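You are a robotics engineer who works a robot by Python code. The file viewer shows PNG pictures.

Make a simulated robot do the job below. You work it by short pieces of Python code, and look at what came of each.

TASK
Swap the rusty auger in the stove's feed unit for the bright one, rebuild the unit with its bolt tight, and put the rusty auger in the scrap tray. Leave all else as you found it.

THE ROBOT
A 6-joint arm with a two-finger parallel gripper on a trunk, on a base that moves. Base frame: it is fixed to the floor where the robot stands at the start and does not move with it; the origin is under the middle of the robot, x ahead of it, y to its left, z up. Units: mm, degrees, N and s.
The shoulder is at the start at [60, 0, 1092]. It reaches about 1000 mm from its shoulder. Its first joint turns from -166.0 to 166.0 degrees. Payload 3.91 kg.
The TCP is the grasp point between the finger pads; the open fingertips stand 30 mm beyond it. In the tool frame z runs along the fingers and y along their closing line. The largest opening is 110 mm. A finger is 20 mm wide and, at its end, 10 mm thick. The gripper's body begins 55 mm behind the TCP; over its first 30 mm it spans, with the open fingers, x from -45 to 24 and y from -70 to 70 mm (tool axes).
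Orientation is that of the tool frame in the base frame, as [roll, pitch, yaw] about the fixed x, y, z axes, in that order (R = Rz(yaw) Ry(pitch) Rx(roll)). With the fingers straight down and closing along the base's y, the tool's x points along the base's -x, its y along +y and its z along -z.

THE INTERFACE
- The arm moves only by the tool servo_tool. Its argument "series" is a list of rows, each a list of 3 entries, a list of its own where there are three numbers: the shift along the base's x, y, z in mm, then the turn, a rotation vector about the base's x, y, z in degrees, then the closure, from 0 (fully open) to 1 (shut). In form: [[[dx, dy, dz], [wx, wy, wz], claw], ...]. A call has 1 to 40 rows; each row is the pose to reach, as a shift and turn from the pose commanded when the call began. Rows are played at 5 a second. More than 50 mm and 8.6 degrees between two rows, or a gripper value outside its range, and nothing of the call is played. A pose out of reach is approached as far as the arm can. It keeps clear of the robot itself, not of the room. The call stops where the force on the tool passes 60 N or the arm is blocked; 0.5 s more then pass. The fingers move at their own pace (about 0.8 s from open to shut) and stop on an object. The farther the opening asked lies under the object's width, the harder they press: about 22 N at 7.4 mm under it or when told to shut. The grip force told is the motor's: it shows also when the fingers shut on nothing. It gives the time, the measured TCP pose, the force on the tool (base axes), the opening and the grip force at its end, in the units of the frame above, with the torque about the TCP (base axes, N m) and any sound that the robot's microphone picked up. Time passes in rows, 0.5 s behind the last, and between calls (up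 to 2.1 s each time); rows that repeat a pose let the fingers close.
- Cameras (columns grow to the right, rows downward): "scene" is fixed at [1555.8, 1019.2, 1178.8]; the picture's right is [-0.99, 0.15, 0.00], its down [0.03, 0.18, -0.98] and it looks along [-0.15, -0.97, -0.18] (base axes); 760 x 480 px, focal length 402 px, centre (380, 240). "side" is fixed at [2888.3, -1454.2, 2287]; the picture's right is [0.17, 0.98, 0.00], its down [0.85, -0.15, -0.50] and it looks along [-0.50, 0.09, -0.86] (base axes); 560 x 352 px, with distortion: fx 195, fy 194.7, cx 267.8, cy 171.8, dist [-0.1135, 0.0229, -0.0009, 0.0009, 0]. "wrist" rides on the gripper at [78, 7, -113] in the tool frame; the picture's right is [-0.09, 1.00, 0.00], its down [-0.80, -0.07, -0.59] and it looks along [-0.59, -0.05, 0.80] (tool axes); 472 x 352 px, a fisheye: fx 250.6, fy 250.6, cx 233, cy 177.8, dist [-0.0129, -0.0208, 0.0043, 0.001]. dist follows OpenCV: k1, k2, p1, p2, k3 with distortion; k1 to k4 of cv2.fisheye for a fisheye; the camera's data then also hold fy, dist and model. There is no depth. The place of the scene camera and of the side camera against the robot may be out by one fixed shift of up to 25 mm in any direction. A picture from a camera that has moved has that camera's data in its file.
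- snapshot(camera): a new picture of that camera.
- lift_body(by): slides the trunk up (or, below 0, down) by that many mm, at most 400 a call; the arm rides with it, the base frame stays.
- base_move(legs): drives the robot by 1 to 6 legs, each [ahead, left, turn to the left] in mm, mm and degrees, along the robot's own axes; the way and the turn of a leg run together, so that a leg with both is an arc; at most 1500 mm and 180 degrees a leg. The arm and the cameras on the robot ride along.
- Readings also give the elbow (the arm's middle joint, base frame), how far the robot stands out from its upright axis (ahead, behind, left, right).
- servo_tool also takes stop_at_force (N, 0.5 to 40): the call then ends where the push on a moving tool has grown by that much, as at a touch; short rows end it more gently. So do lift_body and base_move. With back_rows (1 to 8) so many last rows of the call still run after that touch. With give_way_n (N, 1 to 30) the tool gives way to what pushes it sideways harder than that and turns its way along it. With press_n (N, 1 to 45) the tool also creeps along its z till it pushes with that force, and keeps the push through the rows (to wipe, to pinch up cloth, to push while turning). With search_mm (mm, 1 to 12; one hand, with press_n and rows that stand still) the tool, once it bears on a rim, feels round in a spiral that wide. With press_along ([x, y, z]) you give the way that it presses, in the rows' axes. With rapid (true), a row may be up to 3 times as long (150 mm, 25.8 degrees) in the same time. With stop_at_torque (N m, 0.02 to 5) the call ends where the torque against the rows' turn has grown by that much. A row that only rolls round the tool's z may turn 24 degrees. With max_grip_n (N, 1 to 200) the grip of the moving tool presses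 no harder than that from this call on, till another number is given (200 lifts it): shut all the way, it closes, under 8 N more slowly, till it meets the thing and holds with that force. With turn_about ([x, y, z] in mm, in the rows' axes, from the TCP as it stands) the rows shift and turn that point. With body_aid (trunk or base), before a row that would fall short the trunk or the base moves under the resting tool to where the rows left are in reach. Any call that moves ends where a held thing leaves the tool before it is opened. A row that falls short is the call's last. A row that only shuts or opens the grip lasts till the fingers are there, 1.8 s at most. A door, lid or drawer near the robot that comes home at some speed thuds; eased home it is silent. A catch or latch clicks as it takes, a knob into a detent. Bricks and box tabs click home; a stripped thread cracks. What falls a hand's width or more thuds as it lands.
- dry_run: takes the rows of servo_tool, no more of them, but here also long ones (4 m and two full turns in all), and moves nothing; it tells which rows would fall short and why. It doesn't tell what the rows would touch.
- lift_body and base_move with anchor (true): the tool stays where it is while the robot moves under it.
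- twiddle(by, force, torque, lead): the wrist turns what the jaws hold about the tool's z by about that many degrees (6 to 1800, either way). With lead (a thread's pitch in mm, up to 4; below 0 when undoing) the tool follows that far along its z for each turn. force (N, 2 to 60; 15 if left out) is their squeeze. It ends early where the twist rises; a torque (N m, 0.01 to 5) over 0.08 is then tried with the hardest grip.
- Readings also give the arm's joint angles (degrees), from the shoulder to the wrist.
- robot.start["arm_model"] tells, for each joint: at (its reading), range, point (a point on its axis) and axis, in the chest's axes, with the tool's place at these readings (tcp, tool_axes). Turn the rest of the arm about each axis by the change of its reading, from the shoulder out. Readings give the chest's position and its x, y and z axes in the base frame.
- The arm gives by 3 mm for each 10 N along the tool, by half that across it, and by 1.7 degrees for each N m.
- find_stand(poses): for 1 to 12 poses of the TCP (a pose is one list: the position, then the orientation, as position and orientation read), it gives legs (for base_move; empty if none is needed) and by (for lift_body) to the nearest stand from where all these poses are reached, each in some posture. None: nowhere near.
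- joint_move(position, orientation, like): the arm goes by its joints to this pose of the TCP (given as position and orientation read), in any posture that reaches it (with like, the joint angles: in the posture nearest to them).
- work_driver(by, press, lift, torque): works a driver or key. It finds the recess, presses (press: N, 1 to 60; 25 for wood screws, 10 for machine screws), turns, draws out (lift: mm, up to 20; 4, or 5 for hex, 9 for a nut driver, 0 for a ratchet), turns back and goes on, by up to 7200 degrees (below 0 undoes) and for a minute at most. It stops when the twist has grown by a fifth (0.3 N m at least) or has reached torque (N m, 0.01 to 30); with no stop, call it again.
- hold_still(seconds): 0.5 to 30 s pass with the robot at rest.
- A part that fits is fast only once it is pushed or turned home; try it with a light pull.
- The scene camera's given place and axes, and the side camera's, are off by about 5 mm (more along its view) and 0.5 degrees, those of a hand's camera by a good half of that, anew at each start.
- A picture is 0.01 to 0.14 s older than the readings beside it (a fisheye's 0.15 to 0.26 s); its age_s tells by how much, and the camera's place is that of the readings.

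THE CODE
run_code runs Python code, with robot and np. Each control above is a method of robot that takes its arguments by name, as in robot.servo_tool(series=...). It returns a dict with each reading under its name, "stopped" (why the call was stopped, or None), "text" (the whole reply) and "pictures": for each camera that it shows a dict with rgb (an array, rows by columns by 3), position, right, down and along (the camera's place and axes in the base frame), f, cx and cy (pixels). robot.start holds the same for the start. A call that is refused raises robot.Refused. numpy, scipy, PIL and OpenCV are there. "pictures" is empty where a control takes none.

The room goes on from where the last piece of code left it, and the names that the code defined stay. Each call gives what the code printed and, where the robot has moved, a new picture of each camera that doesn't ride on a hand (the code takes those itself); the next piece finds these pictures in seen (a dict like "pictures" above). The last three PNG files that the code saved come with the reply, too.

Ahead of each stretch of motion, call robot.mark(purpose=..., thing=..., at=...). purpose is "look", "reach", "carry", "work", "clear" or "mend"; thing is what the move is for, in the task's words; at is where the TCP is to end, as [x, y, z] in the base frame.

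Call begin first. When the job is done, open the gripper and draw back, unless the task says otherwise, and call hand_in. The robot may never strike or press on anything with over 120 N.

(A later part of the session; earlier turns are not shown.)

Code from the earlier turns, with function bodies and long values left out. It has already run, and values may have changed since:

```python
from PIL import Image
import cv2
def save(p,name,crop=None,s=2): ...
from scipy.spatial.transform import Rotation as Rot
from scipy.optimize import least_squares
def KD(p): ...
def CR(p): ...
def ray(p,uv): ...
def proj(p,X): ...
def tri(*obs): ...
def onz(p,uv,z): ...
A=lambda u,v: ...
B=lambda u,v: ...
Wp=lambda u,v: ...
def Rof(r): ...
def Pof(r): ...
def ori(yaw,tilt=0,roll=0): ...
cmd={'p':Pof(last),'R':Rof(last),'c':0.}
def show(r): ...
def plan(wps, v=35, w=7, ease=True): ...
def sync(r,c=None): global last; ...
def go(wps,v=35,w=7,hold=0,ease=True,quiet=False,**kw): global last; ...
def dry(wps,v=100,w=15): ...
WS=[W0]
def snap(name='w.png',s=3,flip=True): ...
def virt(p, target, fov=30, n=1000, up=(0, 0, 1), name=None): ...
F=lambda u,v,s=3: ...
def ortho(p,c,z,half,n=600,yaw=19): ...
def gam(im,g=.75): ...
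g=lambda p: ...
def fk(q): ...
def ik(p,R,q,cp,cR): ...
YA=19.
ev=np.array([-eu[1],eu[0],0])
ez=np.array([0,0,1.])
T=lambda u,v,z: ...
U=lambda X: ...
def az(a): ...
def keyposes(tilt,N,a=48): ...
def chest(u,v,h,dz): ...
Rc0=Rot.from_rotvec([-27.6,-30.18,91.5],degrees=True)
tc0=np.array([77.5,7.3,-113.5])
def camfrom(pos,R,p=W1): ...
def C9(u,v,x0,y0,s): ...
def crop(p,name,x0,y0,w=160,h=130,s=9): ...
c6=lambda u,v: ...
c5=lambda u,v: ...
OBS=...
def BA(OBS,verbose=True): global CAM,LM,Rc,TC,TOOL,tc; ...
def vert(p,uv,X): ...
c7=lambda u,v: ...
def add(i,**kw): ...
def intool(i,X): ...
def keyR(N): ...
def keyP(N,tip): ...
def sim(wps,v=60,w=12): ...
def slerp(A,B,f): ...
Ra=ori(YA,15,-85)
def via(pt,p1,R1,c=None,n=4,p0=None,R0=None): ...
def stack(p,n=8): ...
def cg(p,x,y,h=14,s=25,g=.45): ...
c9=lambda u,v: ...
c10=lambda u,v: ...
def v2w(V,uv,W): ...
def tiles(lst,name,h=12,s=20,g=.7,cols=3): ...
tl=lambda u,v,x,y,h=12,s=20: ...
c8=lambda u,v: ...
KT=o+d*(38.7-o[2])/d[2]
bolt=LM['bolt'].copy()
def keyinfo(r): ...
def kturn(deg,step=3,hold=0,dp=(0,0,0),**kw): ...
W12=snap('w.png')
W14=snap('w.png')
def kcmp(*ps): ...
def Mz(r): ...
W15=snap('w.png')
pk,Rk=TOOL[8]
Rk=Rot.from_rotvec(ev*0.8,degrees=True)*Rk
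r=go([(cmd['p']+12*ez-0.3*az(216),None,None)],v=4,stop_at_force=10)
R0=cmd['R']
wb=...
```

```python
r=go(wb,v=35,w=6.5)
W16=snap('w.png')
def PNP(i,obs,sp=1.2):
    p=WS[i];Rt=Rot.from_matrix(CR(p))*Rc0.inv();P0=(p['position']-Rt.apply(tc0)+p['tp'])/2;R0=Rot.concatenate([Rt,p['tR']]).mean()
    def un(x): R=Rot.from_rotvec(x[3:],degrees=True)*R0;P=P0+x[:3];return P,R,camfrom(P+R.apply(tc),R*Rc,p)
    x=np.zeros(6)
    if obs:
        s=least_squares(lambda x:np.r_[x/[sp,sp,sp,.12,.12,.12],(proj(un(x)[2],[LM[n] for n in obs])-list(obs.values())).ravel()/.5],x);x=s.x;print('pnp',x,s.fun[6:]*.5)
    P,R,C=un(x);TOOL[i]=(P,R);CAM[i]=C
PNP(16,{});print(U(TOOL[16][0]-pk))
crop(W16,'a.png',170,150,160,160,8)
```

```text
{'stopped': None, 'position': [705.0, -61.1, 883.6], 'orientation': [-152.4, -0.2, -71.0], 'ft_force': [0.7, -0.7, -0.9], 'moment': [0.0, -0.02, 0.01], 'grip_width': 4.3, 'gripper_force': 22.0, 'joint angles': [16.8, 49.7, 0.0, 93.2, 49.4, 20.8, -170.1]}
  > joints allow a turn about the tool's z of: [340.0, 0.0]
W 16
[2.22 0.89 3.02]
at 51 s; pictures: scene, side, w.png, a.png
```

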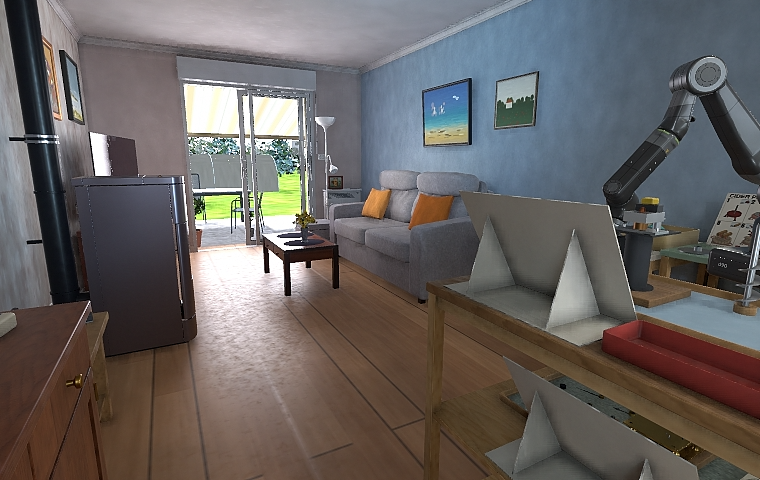

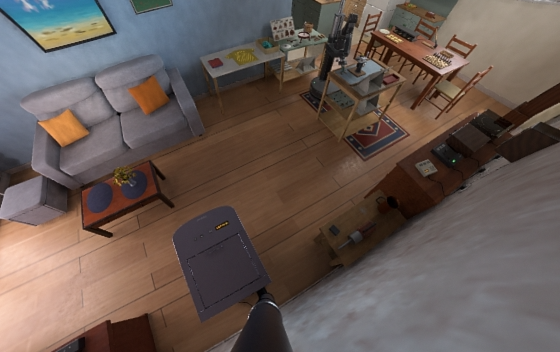

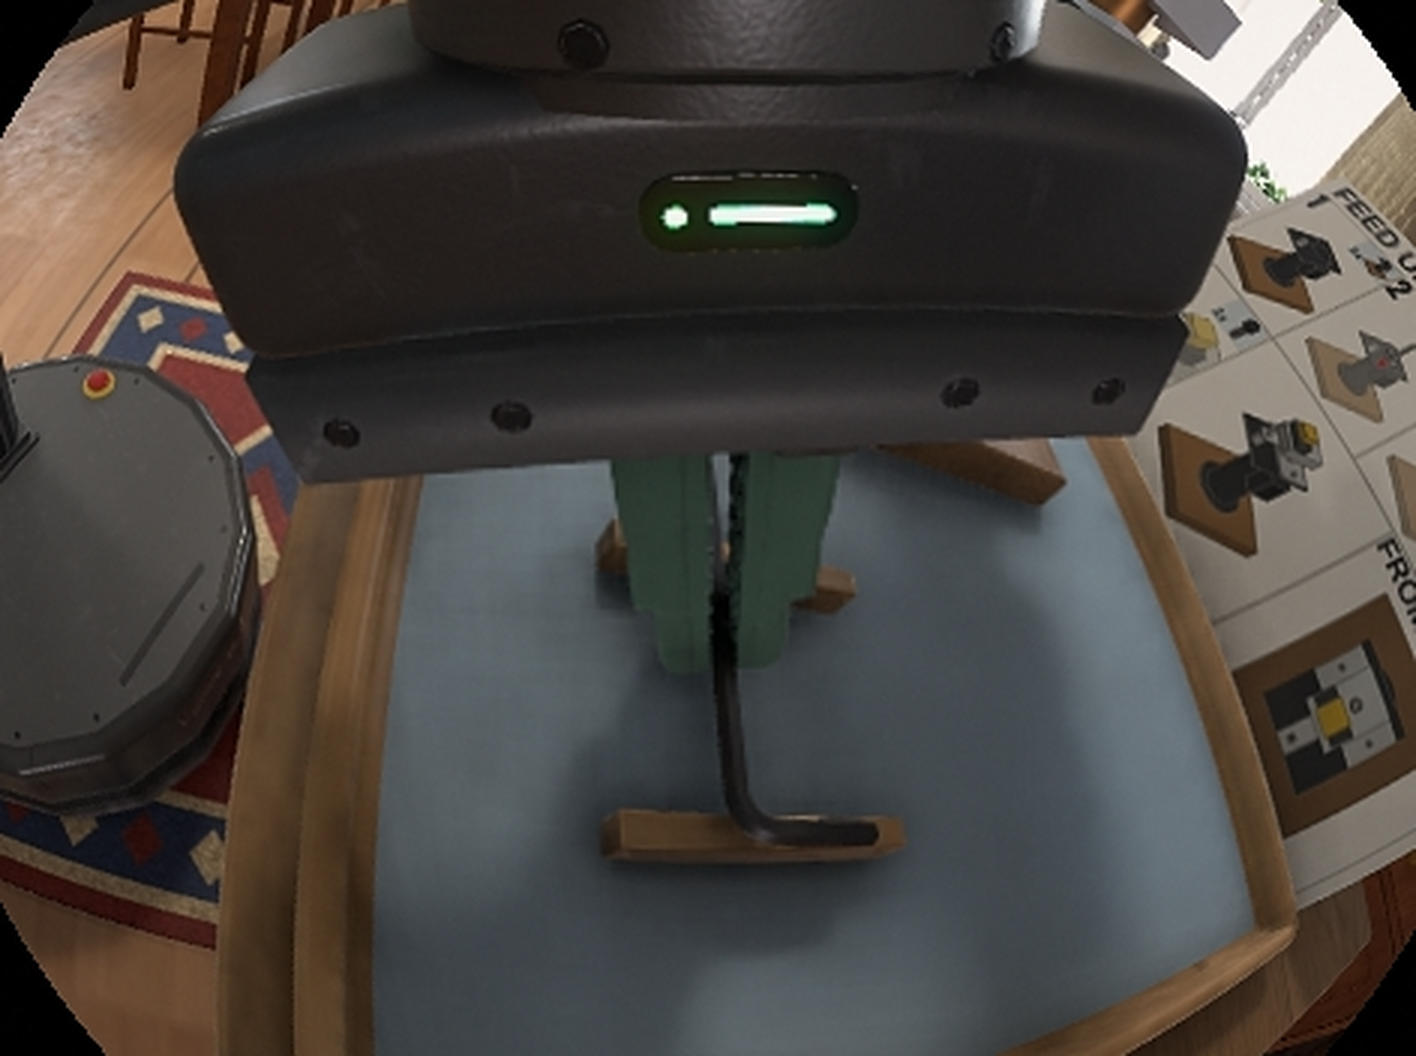

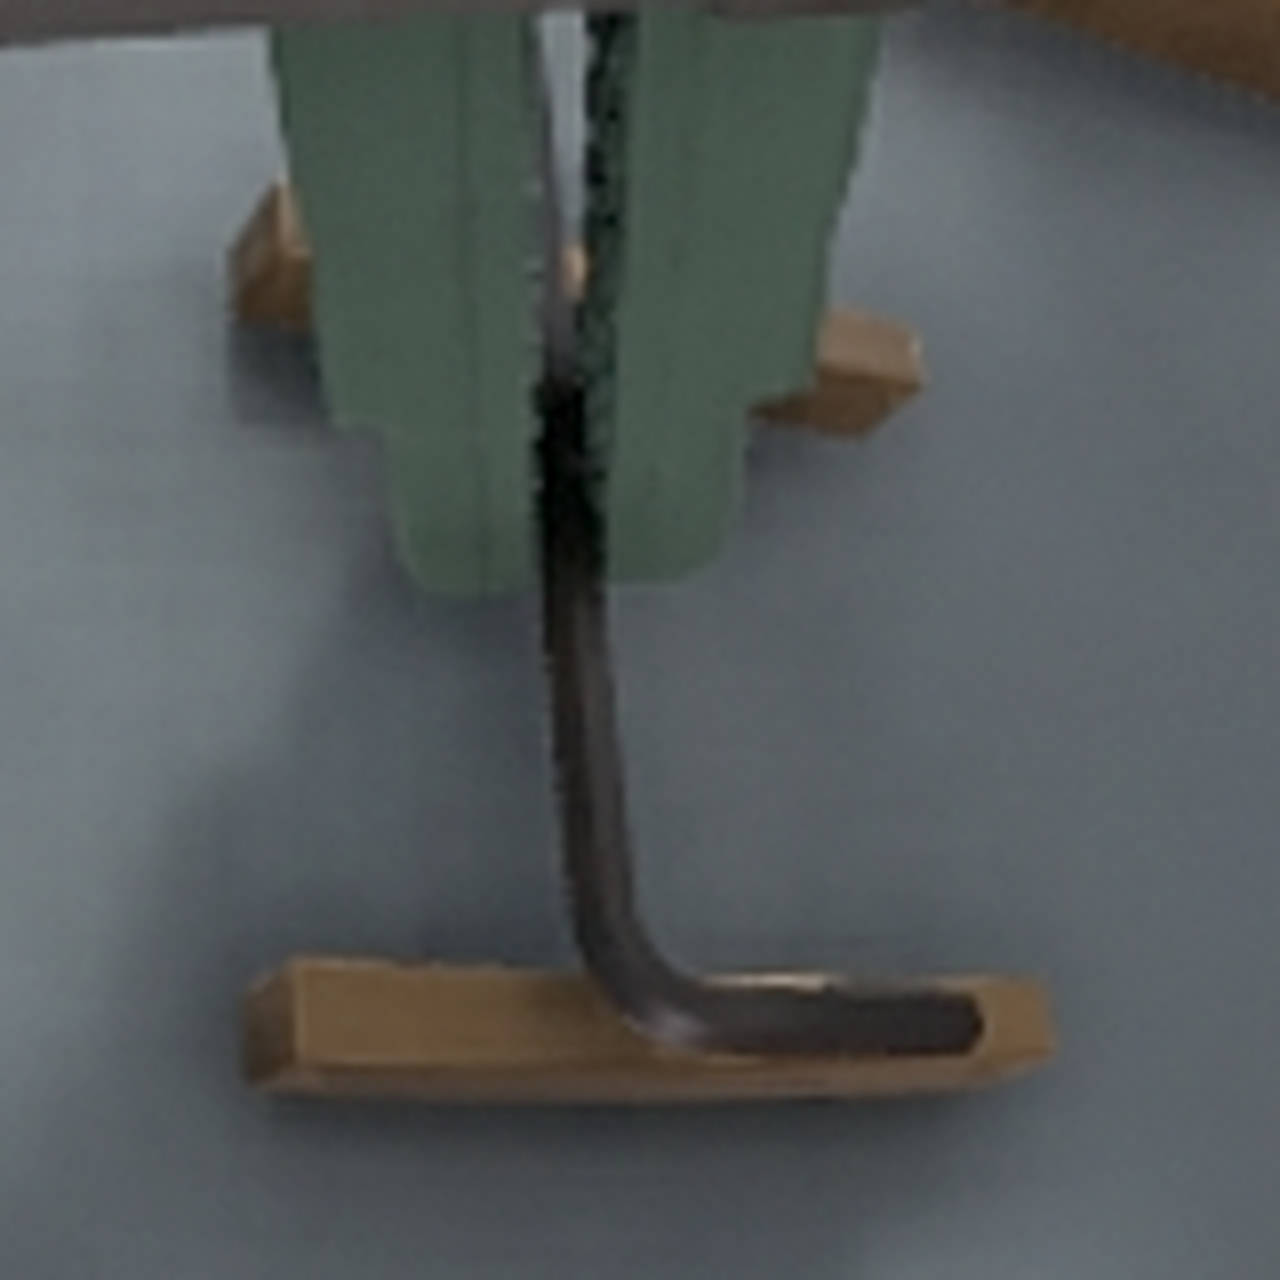

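```python
r=go([(cmd['p']+T(-2.3,-0.3,-2.5),None,None)],v=2,ease=False,stop_at_force=4)
robot.mark(purpose='clear',thing='hex key',at=list(cmd['p']-30*cmd['R'].apply([0,0,1])))
r=go([(None,None,0.885)],ease=False,quiet=True)
KEYPOSE2=(cmd['p'].copy(),cmd['R'],Pof(r))
W17=snap('b.png')
zt=cmd['R'].apply([0,0,1]); Rb=ori(YA,0,0)
robot.mark(purpose='reach',thing='bolt',at=list(bolt+25*ez))
r=go([(cmd['p']-25*zt,None,None),(T(610,-265,1000),ori(YA,12,-65),None),(T(625,-195,1105),ori(YA,4,-28),None),(T(670,-116,1110),Rb,None),(T(677,-112.5,1090),Rb,0.81)],v=35,w=7.5)
W18=snap('w.png');stack(W18,5);crop(W18,'a.png',150,140,180,140,8)
```

```text
{'stopped': None, 'position': [703.7, -62.0, 881.7], 'orientation': [-152.2, -0.2, -70.9], 'ft_force': [0.5, 0.3, 2.1], 'moment': [0.08, -0.01, -0.02], 'grip_width': 4.3, 'gripper_force': 21.6, 'joint angles': [17.2, 50.0, 0.0, 93.2, 50.4, 20.9, -171.5]}
  > joints allow a turn about the tool's z of: [340.0, 0.0]
W 17
{'stopped': None, 'position': [677.3, 114.1, 1088.3], 'orientation': [-179.7, 0.0, -160.5], 'ft_force': [0.3, -1.0, -0.6], 'moment': [-0.02, 0.01, 0.01], 'grip_width': 21.5, 'gripper_force': 0.1, 'joint angles': [-12.9, 28.7, 0.0, 87.7, -0.3, 63.5, -6.2]}
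  > joints allow a turn about the tool's z of: [170.0, -160.0]
W 18
at 57 s; pictures: scene, side, b.png, w.png, a.png
```

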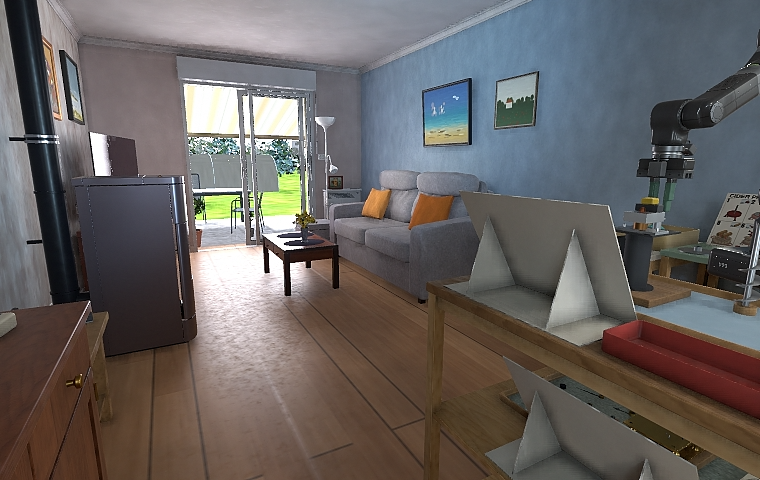

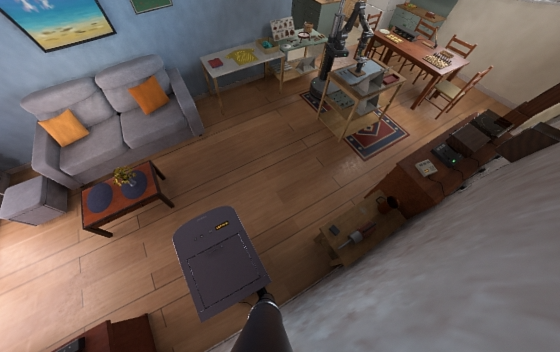

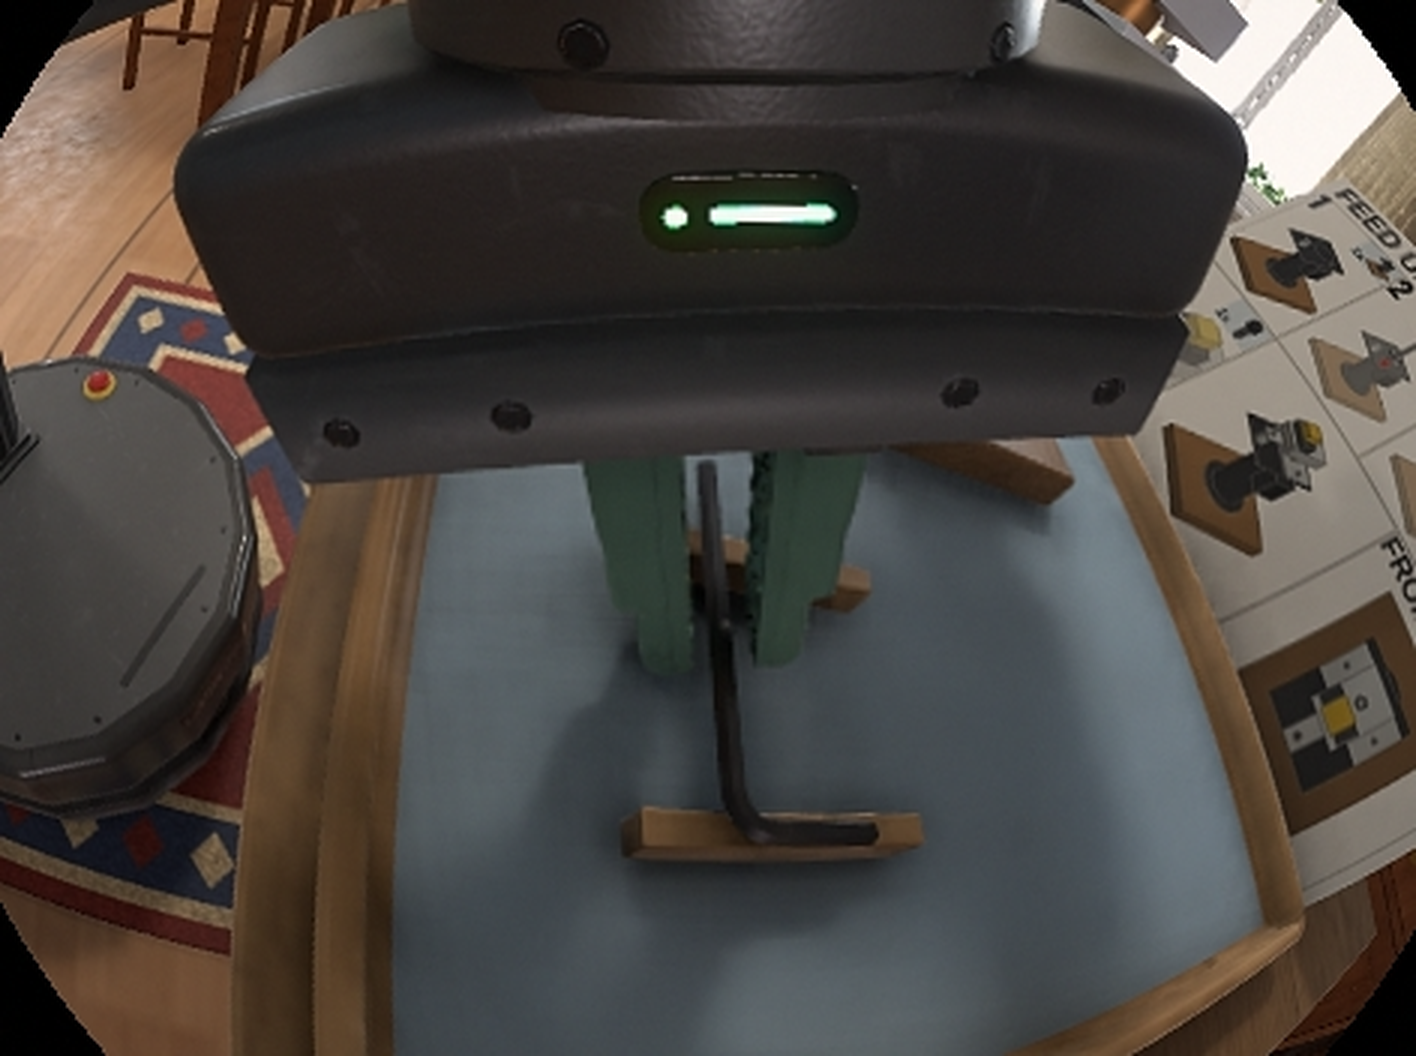

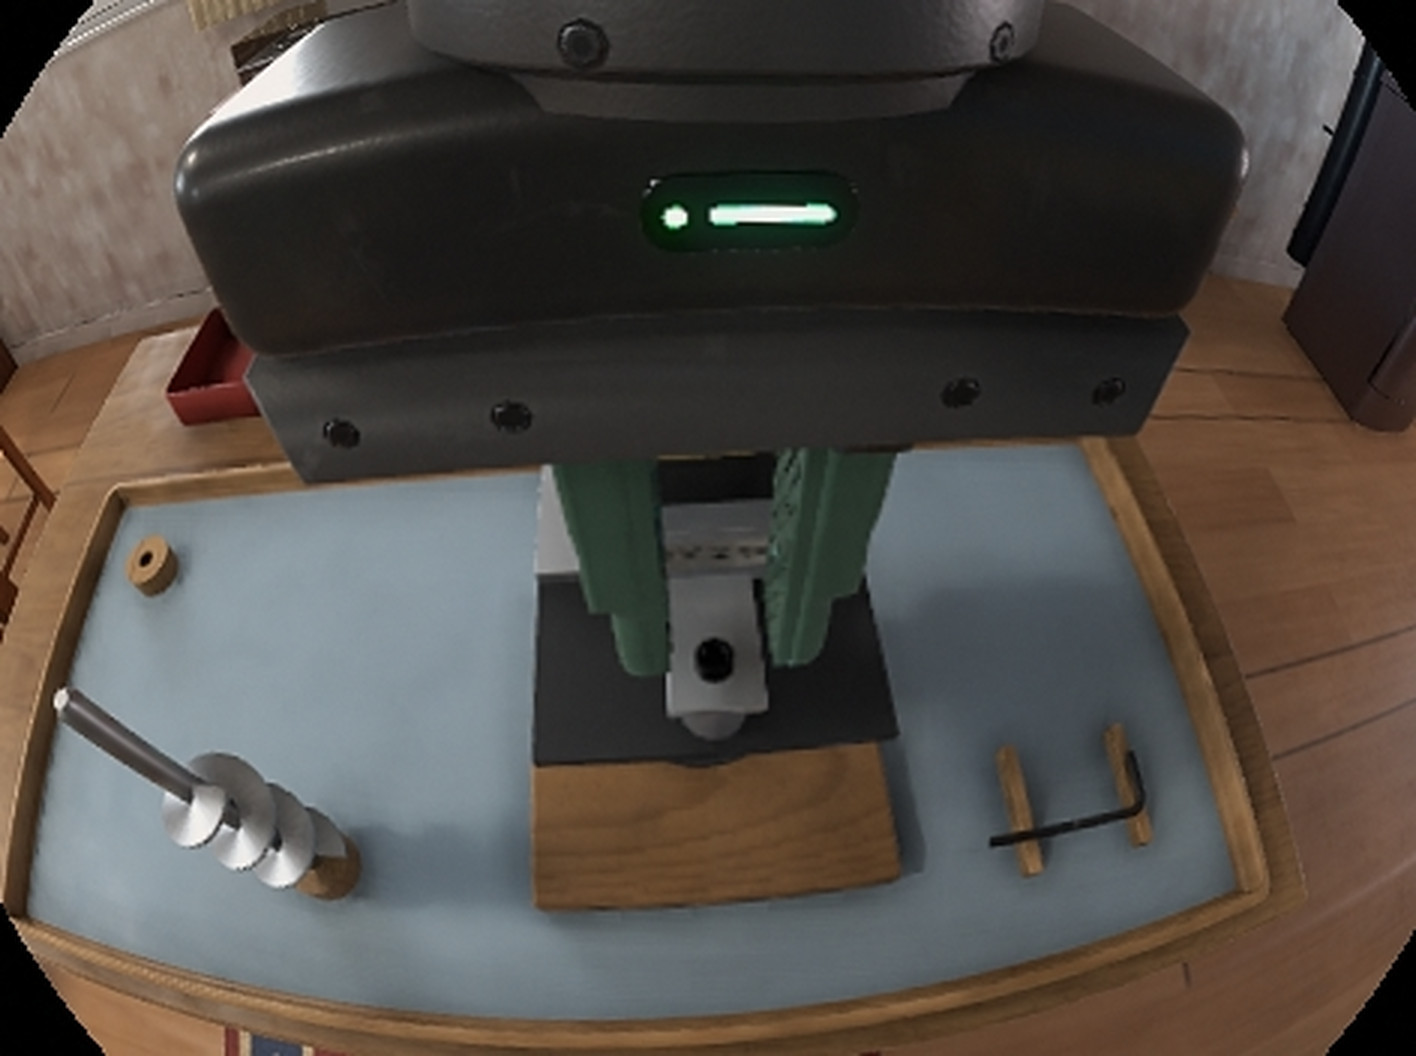

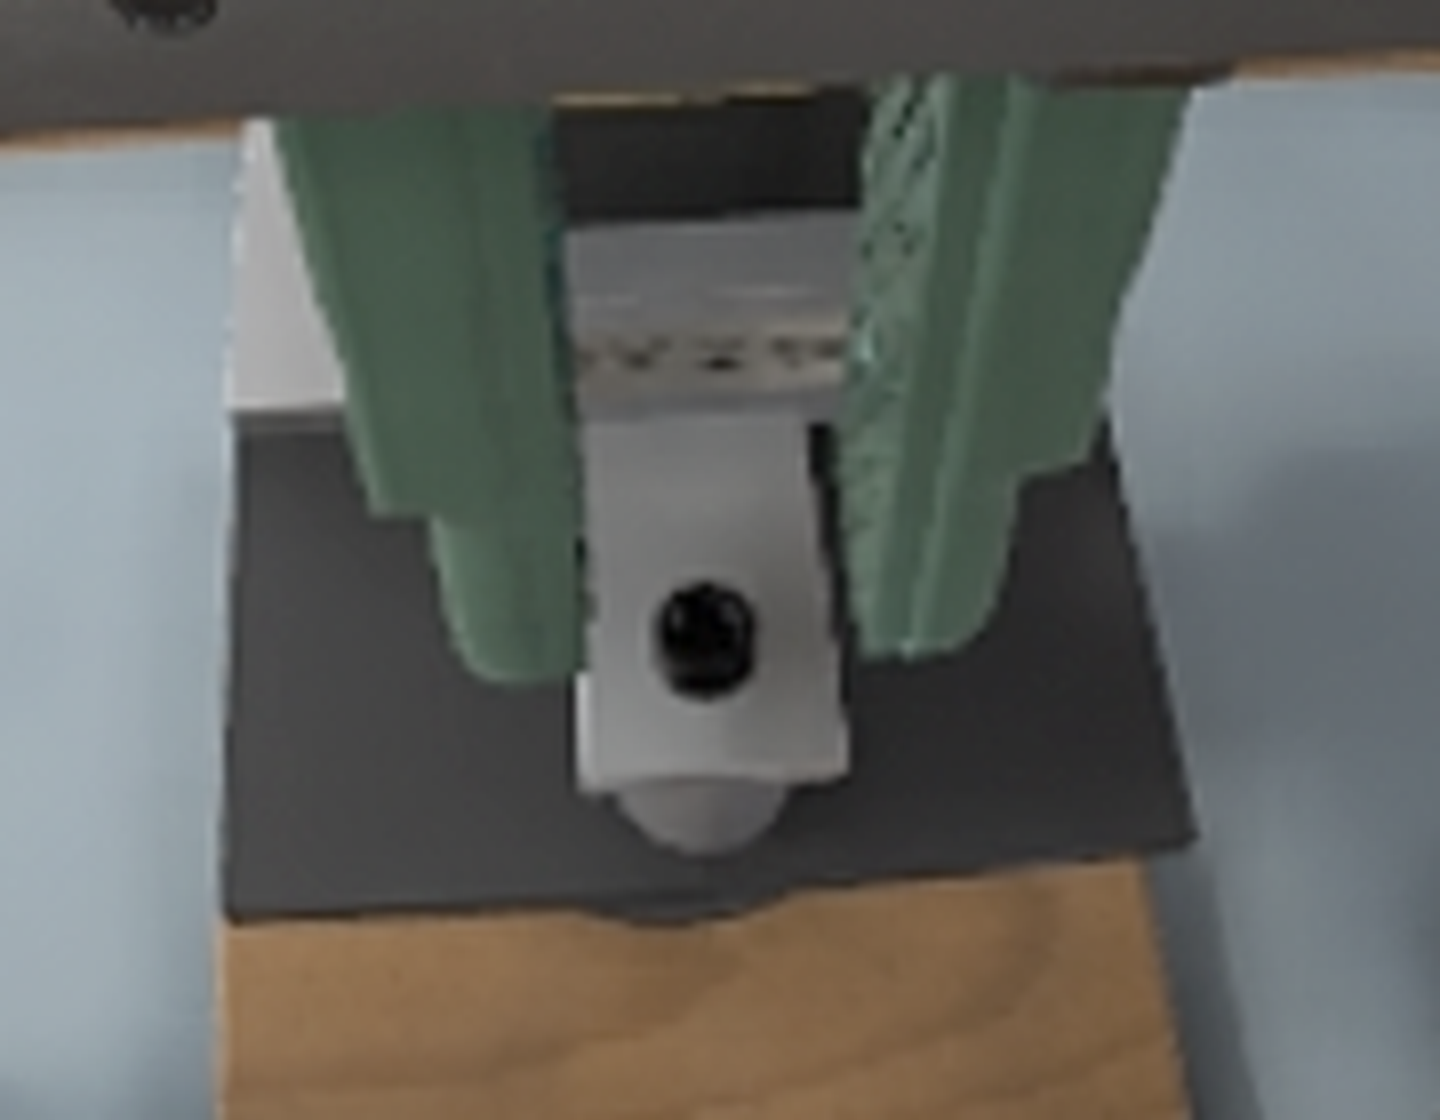

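```python
c18=lambda u,v:C9(u,v,150,140,8)
add(18,bolt=c18(706,629),lugNL=c18(580,785),plNL=c18(222,915),plNR=c18(1199,838),bpNL=c18(230,412),bNL=F(535,908),bNR=F(902,874),holder=F(146,557),augtop=F(62,703),matNR=F(1240,890),matFR=F(1082,446))
add(15,lugNL=F(929,795),plNL=F(1159,842),plNR=F(854,733),bNR=F(1061,689),bNL=F(1411,749),matNR=F(849,557),gbNL=F(850,1017))
add(12,lugNL=F(903,761),plNL=F(1085,642),bNL=F(1294,587),bpNL=F(1229,846),gbNL=F(962,869))
add(14,lugNL=F(915,773),plNL=F(1141,724),bNL=F(1367,645),bpNL=F(1171,1002),gbNL=F(911,966))
BA(OBS)
print(intool(18,LM['bolt']),U(TOOL[18][0]),U(TOOL[18][1].apply([0,0,100])))
```

```text
handeye [ 3.57  0.37 -6.82  0.07 -0.36 -0.37  1.1 ] sd [0.45 0.3  0.47 0.07 0.09 0.1  0.37] cost 92.18455010050548
0 [-0.08 -0.12 -0.09  0.    0.03 -0.04]
1 [ 0.   -0.16  0.41 -0.    0.    0.04]
2 [-1.04 -0.71 -0.28  0.05  0.04  0.16]
3 [-1.06  0.31  0.85 -0.03 -0.03  0.02]
5 [ 0.67  0.54  0.18 -0.01 -0.06  0.04]
6 [ 1.5  -0.55 -0.56 -0.03  0.04 -0.03]
7 [-1.22 -0.01  1.94  0.04 -0.03 -0.06]
8 [-0.33  0.48 -0.28 -0.   -0.05 -0.02]
9 [ 0.04 -0.35 -0.05 -0.02 -0.01  0.01]
10 [ 1.6   1.01 -0.36  0.   -0.02  0.02]
12 [ 0.03 -0.36 -0.03 -0.04  0.04  0.03]
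14 [-0.72  0.27  0.63  0.06  0.04 -0.04]
15 [ 0.39 -0.65 -0.98  0.01  0.   -0.06]
18 [ 0.55  0.36 -0.69 -0.   -0.03 -0.01]
ktip [ 654.61 -244.2   860.31] [0.3, 0.1, 0.3, 0.3, 0.3]
kshort [ 688.49 -335.97  860.86] [0.2, 0.7, 1.0, 0.4, 0.5, 0.8]
kmark [ 655.1  -291.45  862.76] [0.0, 0.2, 0.3, 0.3]
rR_nl [ 636.96 -331.16  854.68] [0.5, 0.4, 0.2, 0.2, 0.1]
rR_nr [ 635.83 -339.44  857.34] [0.1, 0.2, 0.1, 0.1, 0.1]
rR_fl [ 704.66 -331.29  857.79] [0.3, 0.3, 0.2, 0.6, 0.1]
rR_fr [ 703.95 -338.48  858.68] [0.3, 0.2, 0.4, 0.3, 0.3]
rL_fr [ 702.99 -270.63  859.35] [0.4, 0.1, 0.1, 0.2, 0.3]
bNR [ 645.67 -196.87  863.91] [0.5, 1.1, 0.2, 0.7, 0.3]
bNL [643.6  -29.32 864.89] [0.9, 0.2, 0.2, 0.4, 0.4, 0.2, 0.7, 0.5, 0.9, 0.8]
bFR [ 831.66 -194.28  864.29] [0.3, 0.4, 0.2, 0.4, 0.7, 0.5]
pinR [ 752.84 -151.28 1023.52] [0.6, 0.5, 0.4, 1.1]
matNR [ 592.83 -394.69  851.02] [1.2, 0.5, 0.5, 0.7, 0.4]
matFR [ 914.45 -394.57  848.04] [0.2, 0.1, 0.5, 0.2, 0.7, 0.2]
plNL [ 665.16  -60.76 1009.83] [0.5, 0.7, 0.2, 0.2, 0.5, 0.4, 0.5, 0.9, 0.5]
plNR [ 666.58 -164.35 1007.87] [0.8, 0.4, 0.2, 0.4]
bolt [ 678.22 -111.96 1044.79] [0.3, 0.1, 0.4, 0.1]
holder [847.63 263.9  866.84] [0.7, 0.7, 0.5]
augtop [ 660.27   84.89 1050.85] [0.8, 0.3, 0.4]
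lugNL [ 666.31 -100.   1038.74] [0.1, 0.4, 0.3, 1.1, 0.2, 0.5]
bpNL [ 723.88  -59.49 1014.64] [0.7, 0.5, 0.9, 0.8, 2.3]
gbNL [ 705.37  -83.73 1059.14] [0.3, 0.2, 0.6, 0.4, 0.5]
gbFL [ 782.58  -82.99 1059.4 ] [0.0, 0.0]
stNL [ 713.76  -85.03 1076.47] [0.2, 0.1, 0.4]
stFL [ 738.71  -84.79 1076.73] [0.2, 0.1, 0.5]
bpNR [ 725.34 -163.13 1015.7 ] [0.3, 0.2]
gbFR [ 783.45 -138.03 1058.82] [0.2, 0.2]
[ 0.09  1.03 42.41] [ 678.3  -112.78 1087.21] [   0.02   -0.48 -100.  ]
at 57 s; pictures: none, as the robot has not moved
```

```python
dl=TOOL[18][1].apply(intool(18,LM['bolt'])-[0,0,25])
r=go([(cmd['p']+dl,None,0.83)],v=4,stop_at_force=4)
BOLTCMD=cmd['p'].copy(); BOLTPOS=Pof(r)
W19=snap('w.png');stack(W19,5)
robot.mark(purpose='work',thing='unscrew the bolt',at=list(cmd['p']+8*ez))
r=robot.twiddle(by=-360,force=22,lead=-1);show(r);sync(r);print(r['time_s'])
W20=snap('w.png');stack(W20,5)
Image.fromarray(np.hstack([cg(W19,240,210,35,10,.6),cg(W20,240,210,35,10,.6)])).save('a.png')
```

```text
{'stopped': None, 'position': [676.7, 114.6, 1071.3], 'orientation': [-179.7, 0.0, -160.5], 'ft_force': [0.8, -0.6, 1.0], 'moment': [0.02, -0.02, 0.0], 'grip_width': 18.3, 'gripper_force': 0.0, 'joint angles': [-12.9, 30.0, 0.0, 89.0, -0.3, 61.0, -6.2]}
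  > joints allow a turn about the tool's z of: [170.0, -160.0]
W 19
{'stopped': None, 'position': [679.4, 114.7, 1072.8], 'orientation': [-180.0, -0.6, -160.2], 'ft_force': [0.4, 0.4, -0.2], 'moment': [-0.01, 0.02, -0.02], 'grip_width': 15.8, 'gripper_force': 0.1, 'joint angles': [-12.9, 30.2, 0.0, 88.2, -0.1, 62.1, -6.6]}
  > mean force: [0.11, 0.05, -2.26]
  > fingers rolled: -360.0
  > strokes: 4
76.1
W 20
at 76 s; pictures: scene, side, w.png, a.png
```

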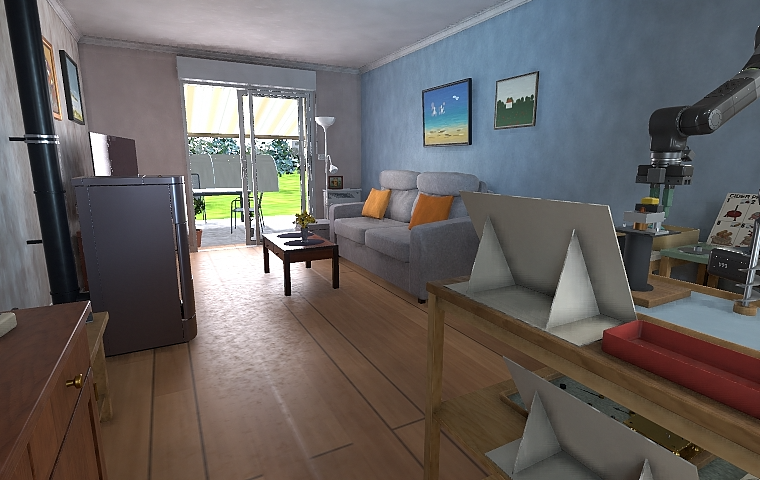

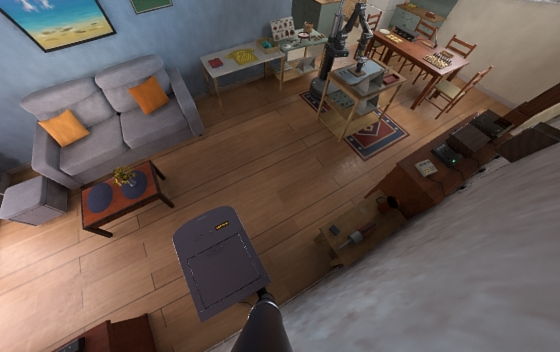

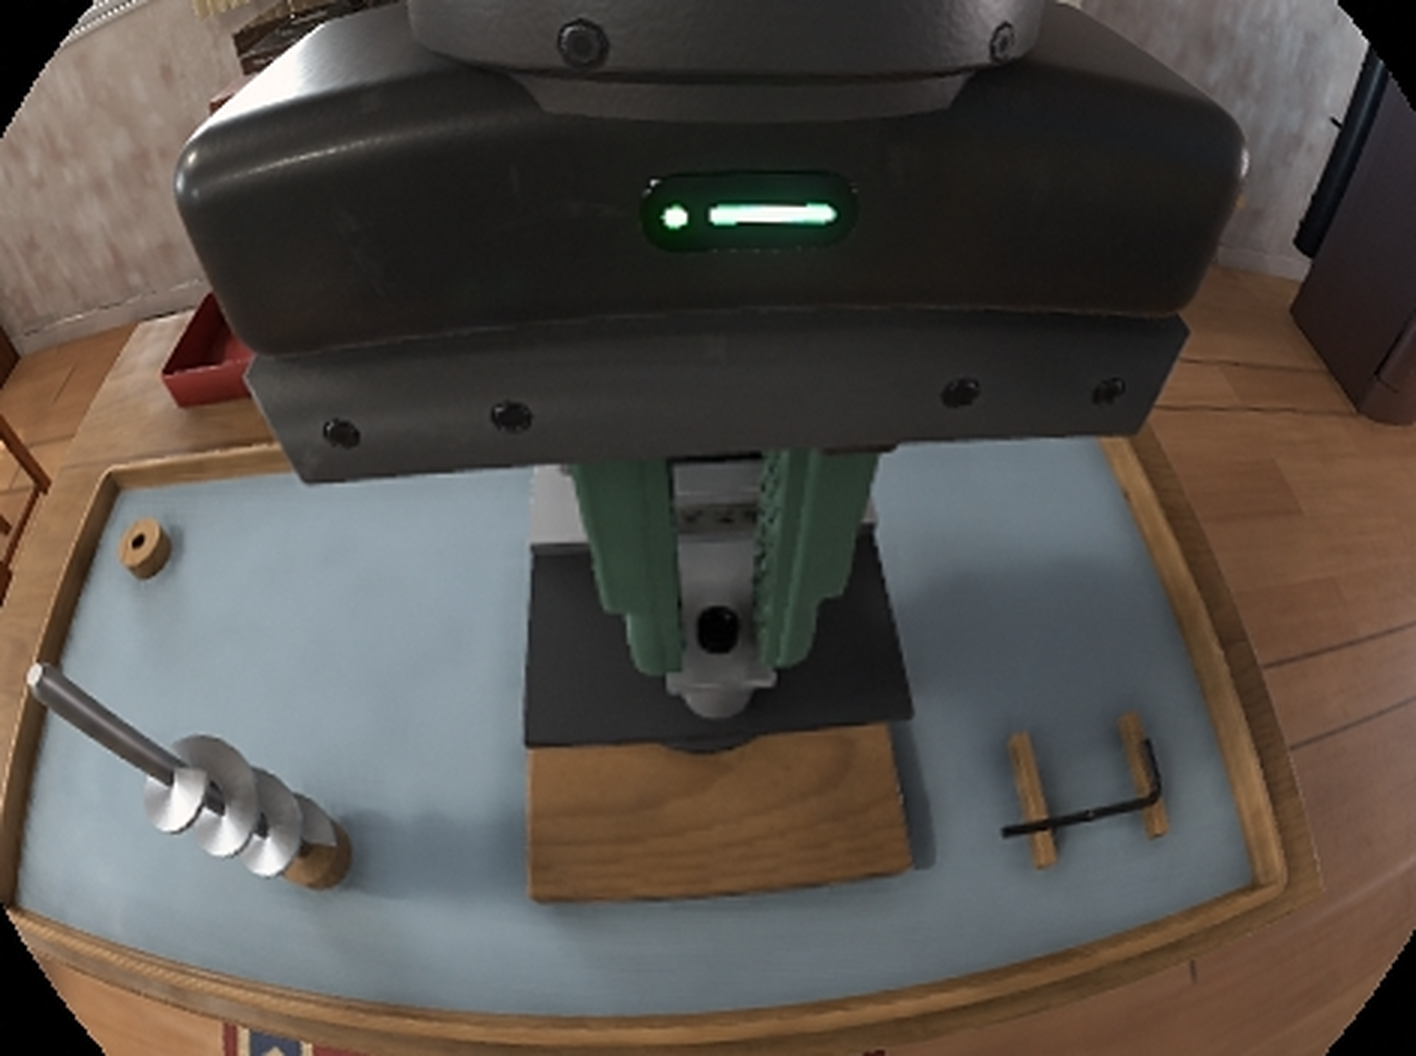

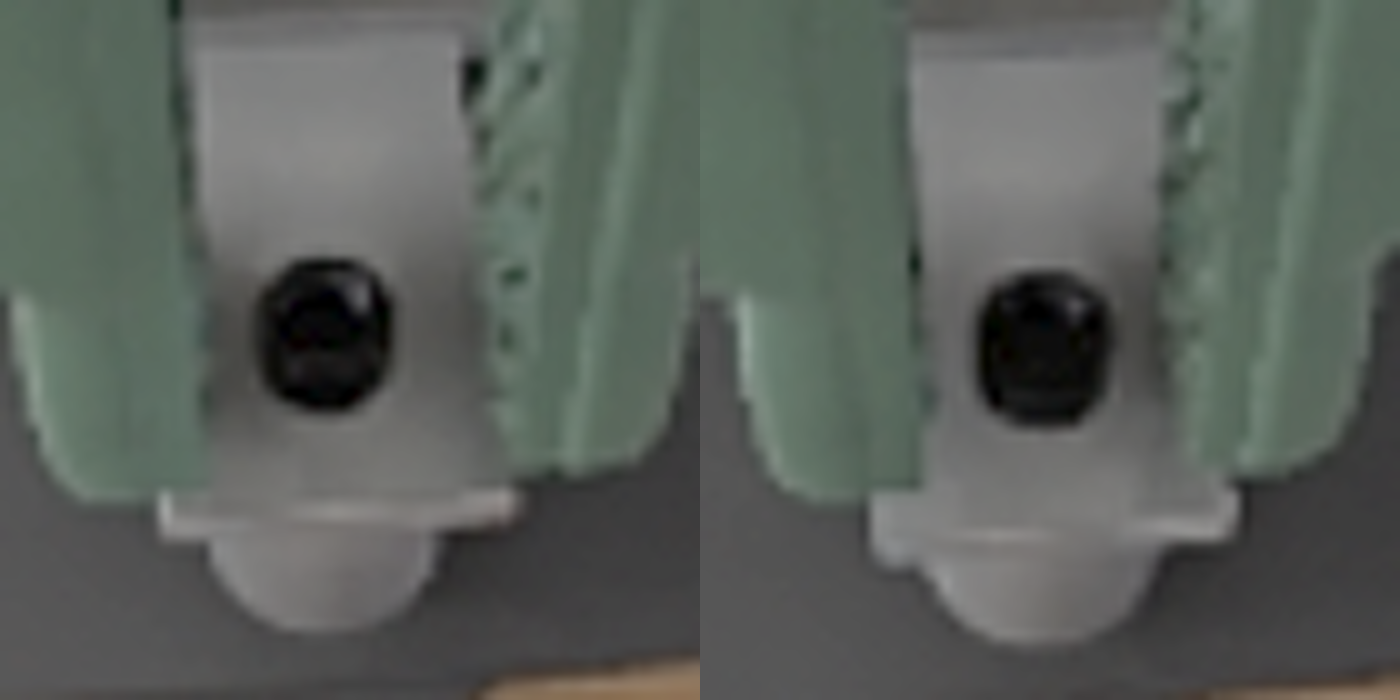

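```python
r=robot.twiddle(by=-1800,force=22,lead=-1);show(r);sync(r);print(r['time_s'])
W21=snap('w.png');stack(W21,5)
Image.fromarray(np.hstack([cg(W20,240,215,35,10,.6),cg(W21,240,215,35,10,.6)])).save('a.png')
```

```text
{'stopped': 'it has come off its thread and is still held', 'position': [679.8, 114.0, 1081.1], 'orientation': [179.2, 0.1, -19.3], 'ft_force': [0.1, -0.6, 0.0], 'moment': [0.0, 0.01, -0.02], 'grip_width': 8.8, 'gripper_force': 21.6, 'joint angles': [-13.1, 29.6, 0.0, 87.8, -0.8, 63.0, -147.1]}
  > fingers rolled: -1400.0
  > strokes: 9
  > stopped: it has come off its thread and is still held
126.2
W 21
at 126 s; pictures: scene, side, w.png, a.png
```

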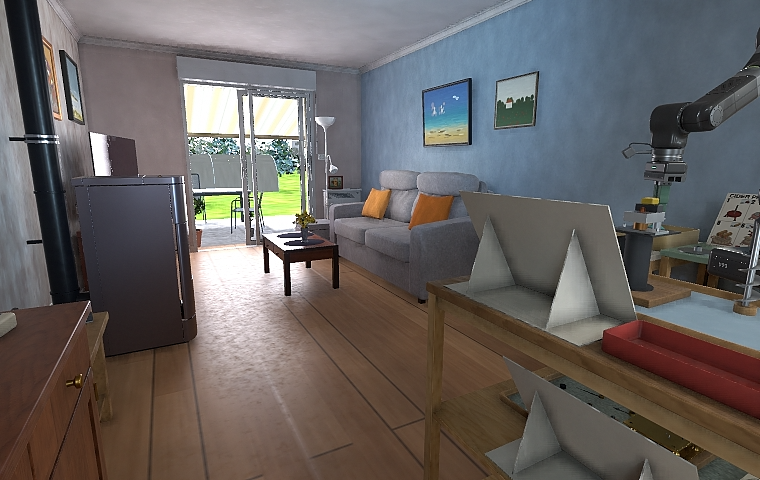

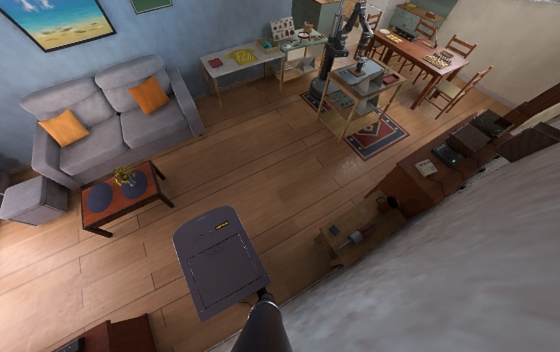

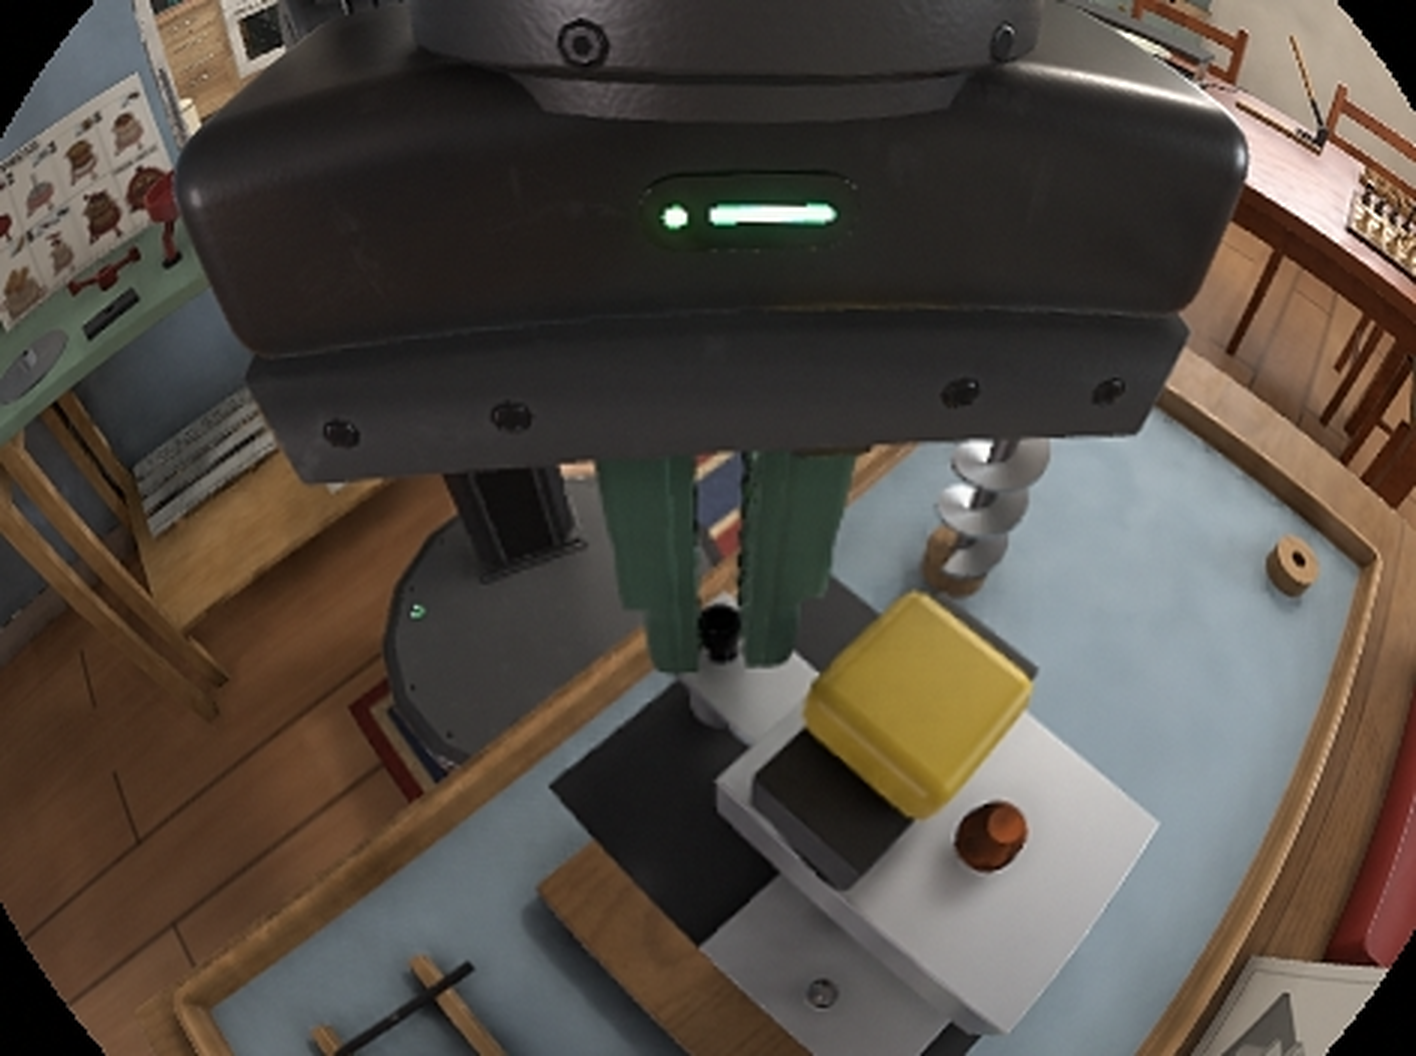

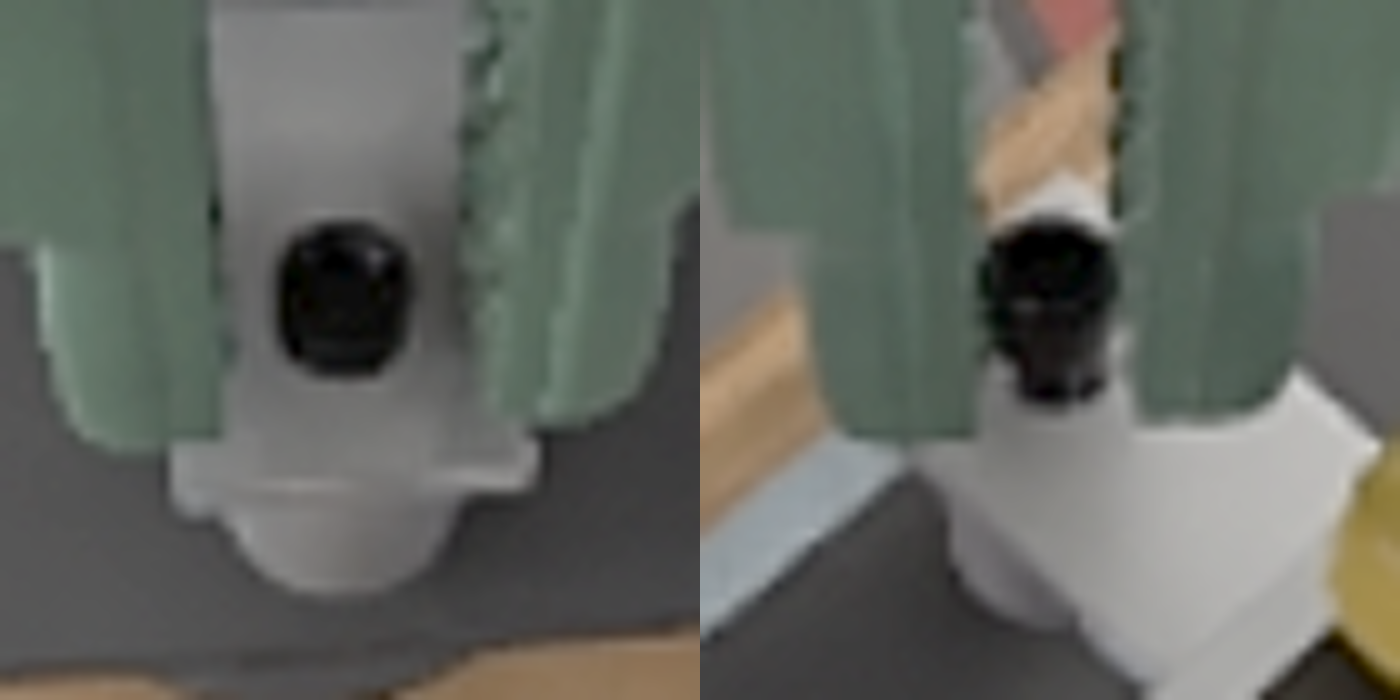

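```python
add(21,holder=F(1299,558),plNR=F(551,788),bNR=F(538,889),pinR=F(824,991),bpNR=F(701,947),gbFL=F(1159,824),gbFR=F(1005,1034),stFL=F(1040,668),matNR=F(213,1003))
add(20,holder=F(138,542),augtop=F(35,681),plNL=F(525,742),plNR=F(913,715),bNL=F(528,899),bNR=F(913,865),matNR=F(1256,884))
add(21,shaft=F(1005,824));add(10,shaft=c10(738,1057))
BA(OBS,False)
for n in ['holder','shaft','pinR','bolt','augtop','gbFL','gbFR']: print(n,U(LM[n]))
print(intool(21,LM['bolt']))
cmd['c']=1.
H=LM['holder'];Rh=ori(YA,0,-70)
robot.mark(purpose='carry',thing='bolt to the holder block',at=list(H+31*ez))
r=go([(cmd['p']+12*ez,None,1)],v=5,stop_at_force=8,ease=False)
if not r['stopped']:
    r=go([(T(682,-90,1130),None,None),(T(770,130,1110),ori(YA,0,-105),None),(T(835,245,1000),Rh,None),(H+55*ez,Rh,None)],v=40)
    W22=snap('w.png');stack(W22,5);crop(W22,'a.png',190,180,100,100,12)
```

```text
handeye [ 3.67  0.33 -6.86  0.04 -0.38 -0.36  1.12] sd [0.4  0.27 0.46 0.06 0.08 0.09 0.35] cost 106.14395998726454
holder [848.41 265.75 866.03]
shaft [ 753.65 -111.14 1070.16]
pinR [ 753.33 -151.11 1023.49]
bolt [ 678.35 -111.88 1044.86]
augtop [ 660.     84.81 1051.32]
gbFL [ 782.87  -83.07 1059.16]
gbFR [ 783.45 -138.35 1058.97]
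[-1.51 -0.94 36.58]
{'stopped': None, 'position': [678.2, 114.8, 1092.9], 'orientation': [179.2, 0.1, -19.3], 'ft_force': [0.0, -0.7, 0.3], 'moment': [-0.02, 0.01, 0.0], 'grip_width': 8.8, 'gripper_force': 21.8, 'joint angles': [-13.2, 28.6, 0.0, 87.0, -0.7, 64.8, -147.1]}
  > joints allow a turn about the tool's z of: [320.0, -20.0]
{'stopped': None, 'position': [714.3, 528.2, 918.5], 'orientation': [179.7, 0.1, -90.9], 'ft_force': [0.1, 0.8, 0.3], 'moment': [0.01, 0.0, 0.01], 'grip_width': 8.8, 'gripper_force': 22.0, 'joint angles': [-47.3, 65.0, 0.0, 50.2, 0.2, 64.8, -41.8]}
  > joints allow a turn about the tool's z of: [210.0, -130.0]
W 22
at 132 s; pictures: scene, side, w.png, a.png
```

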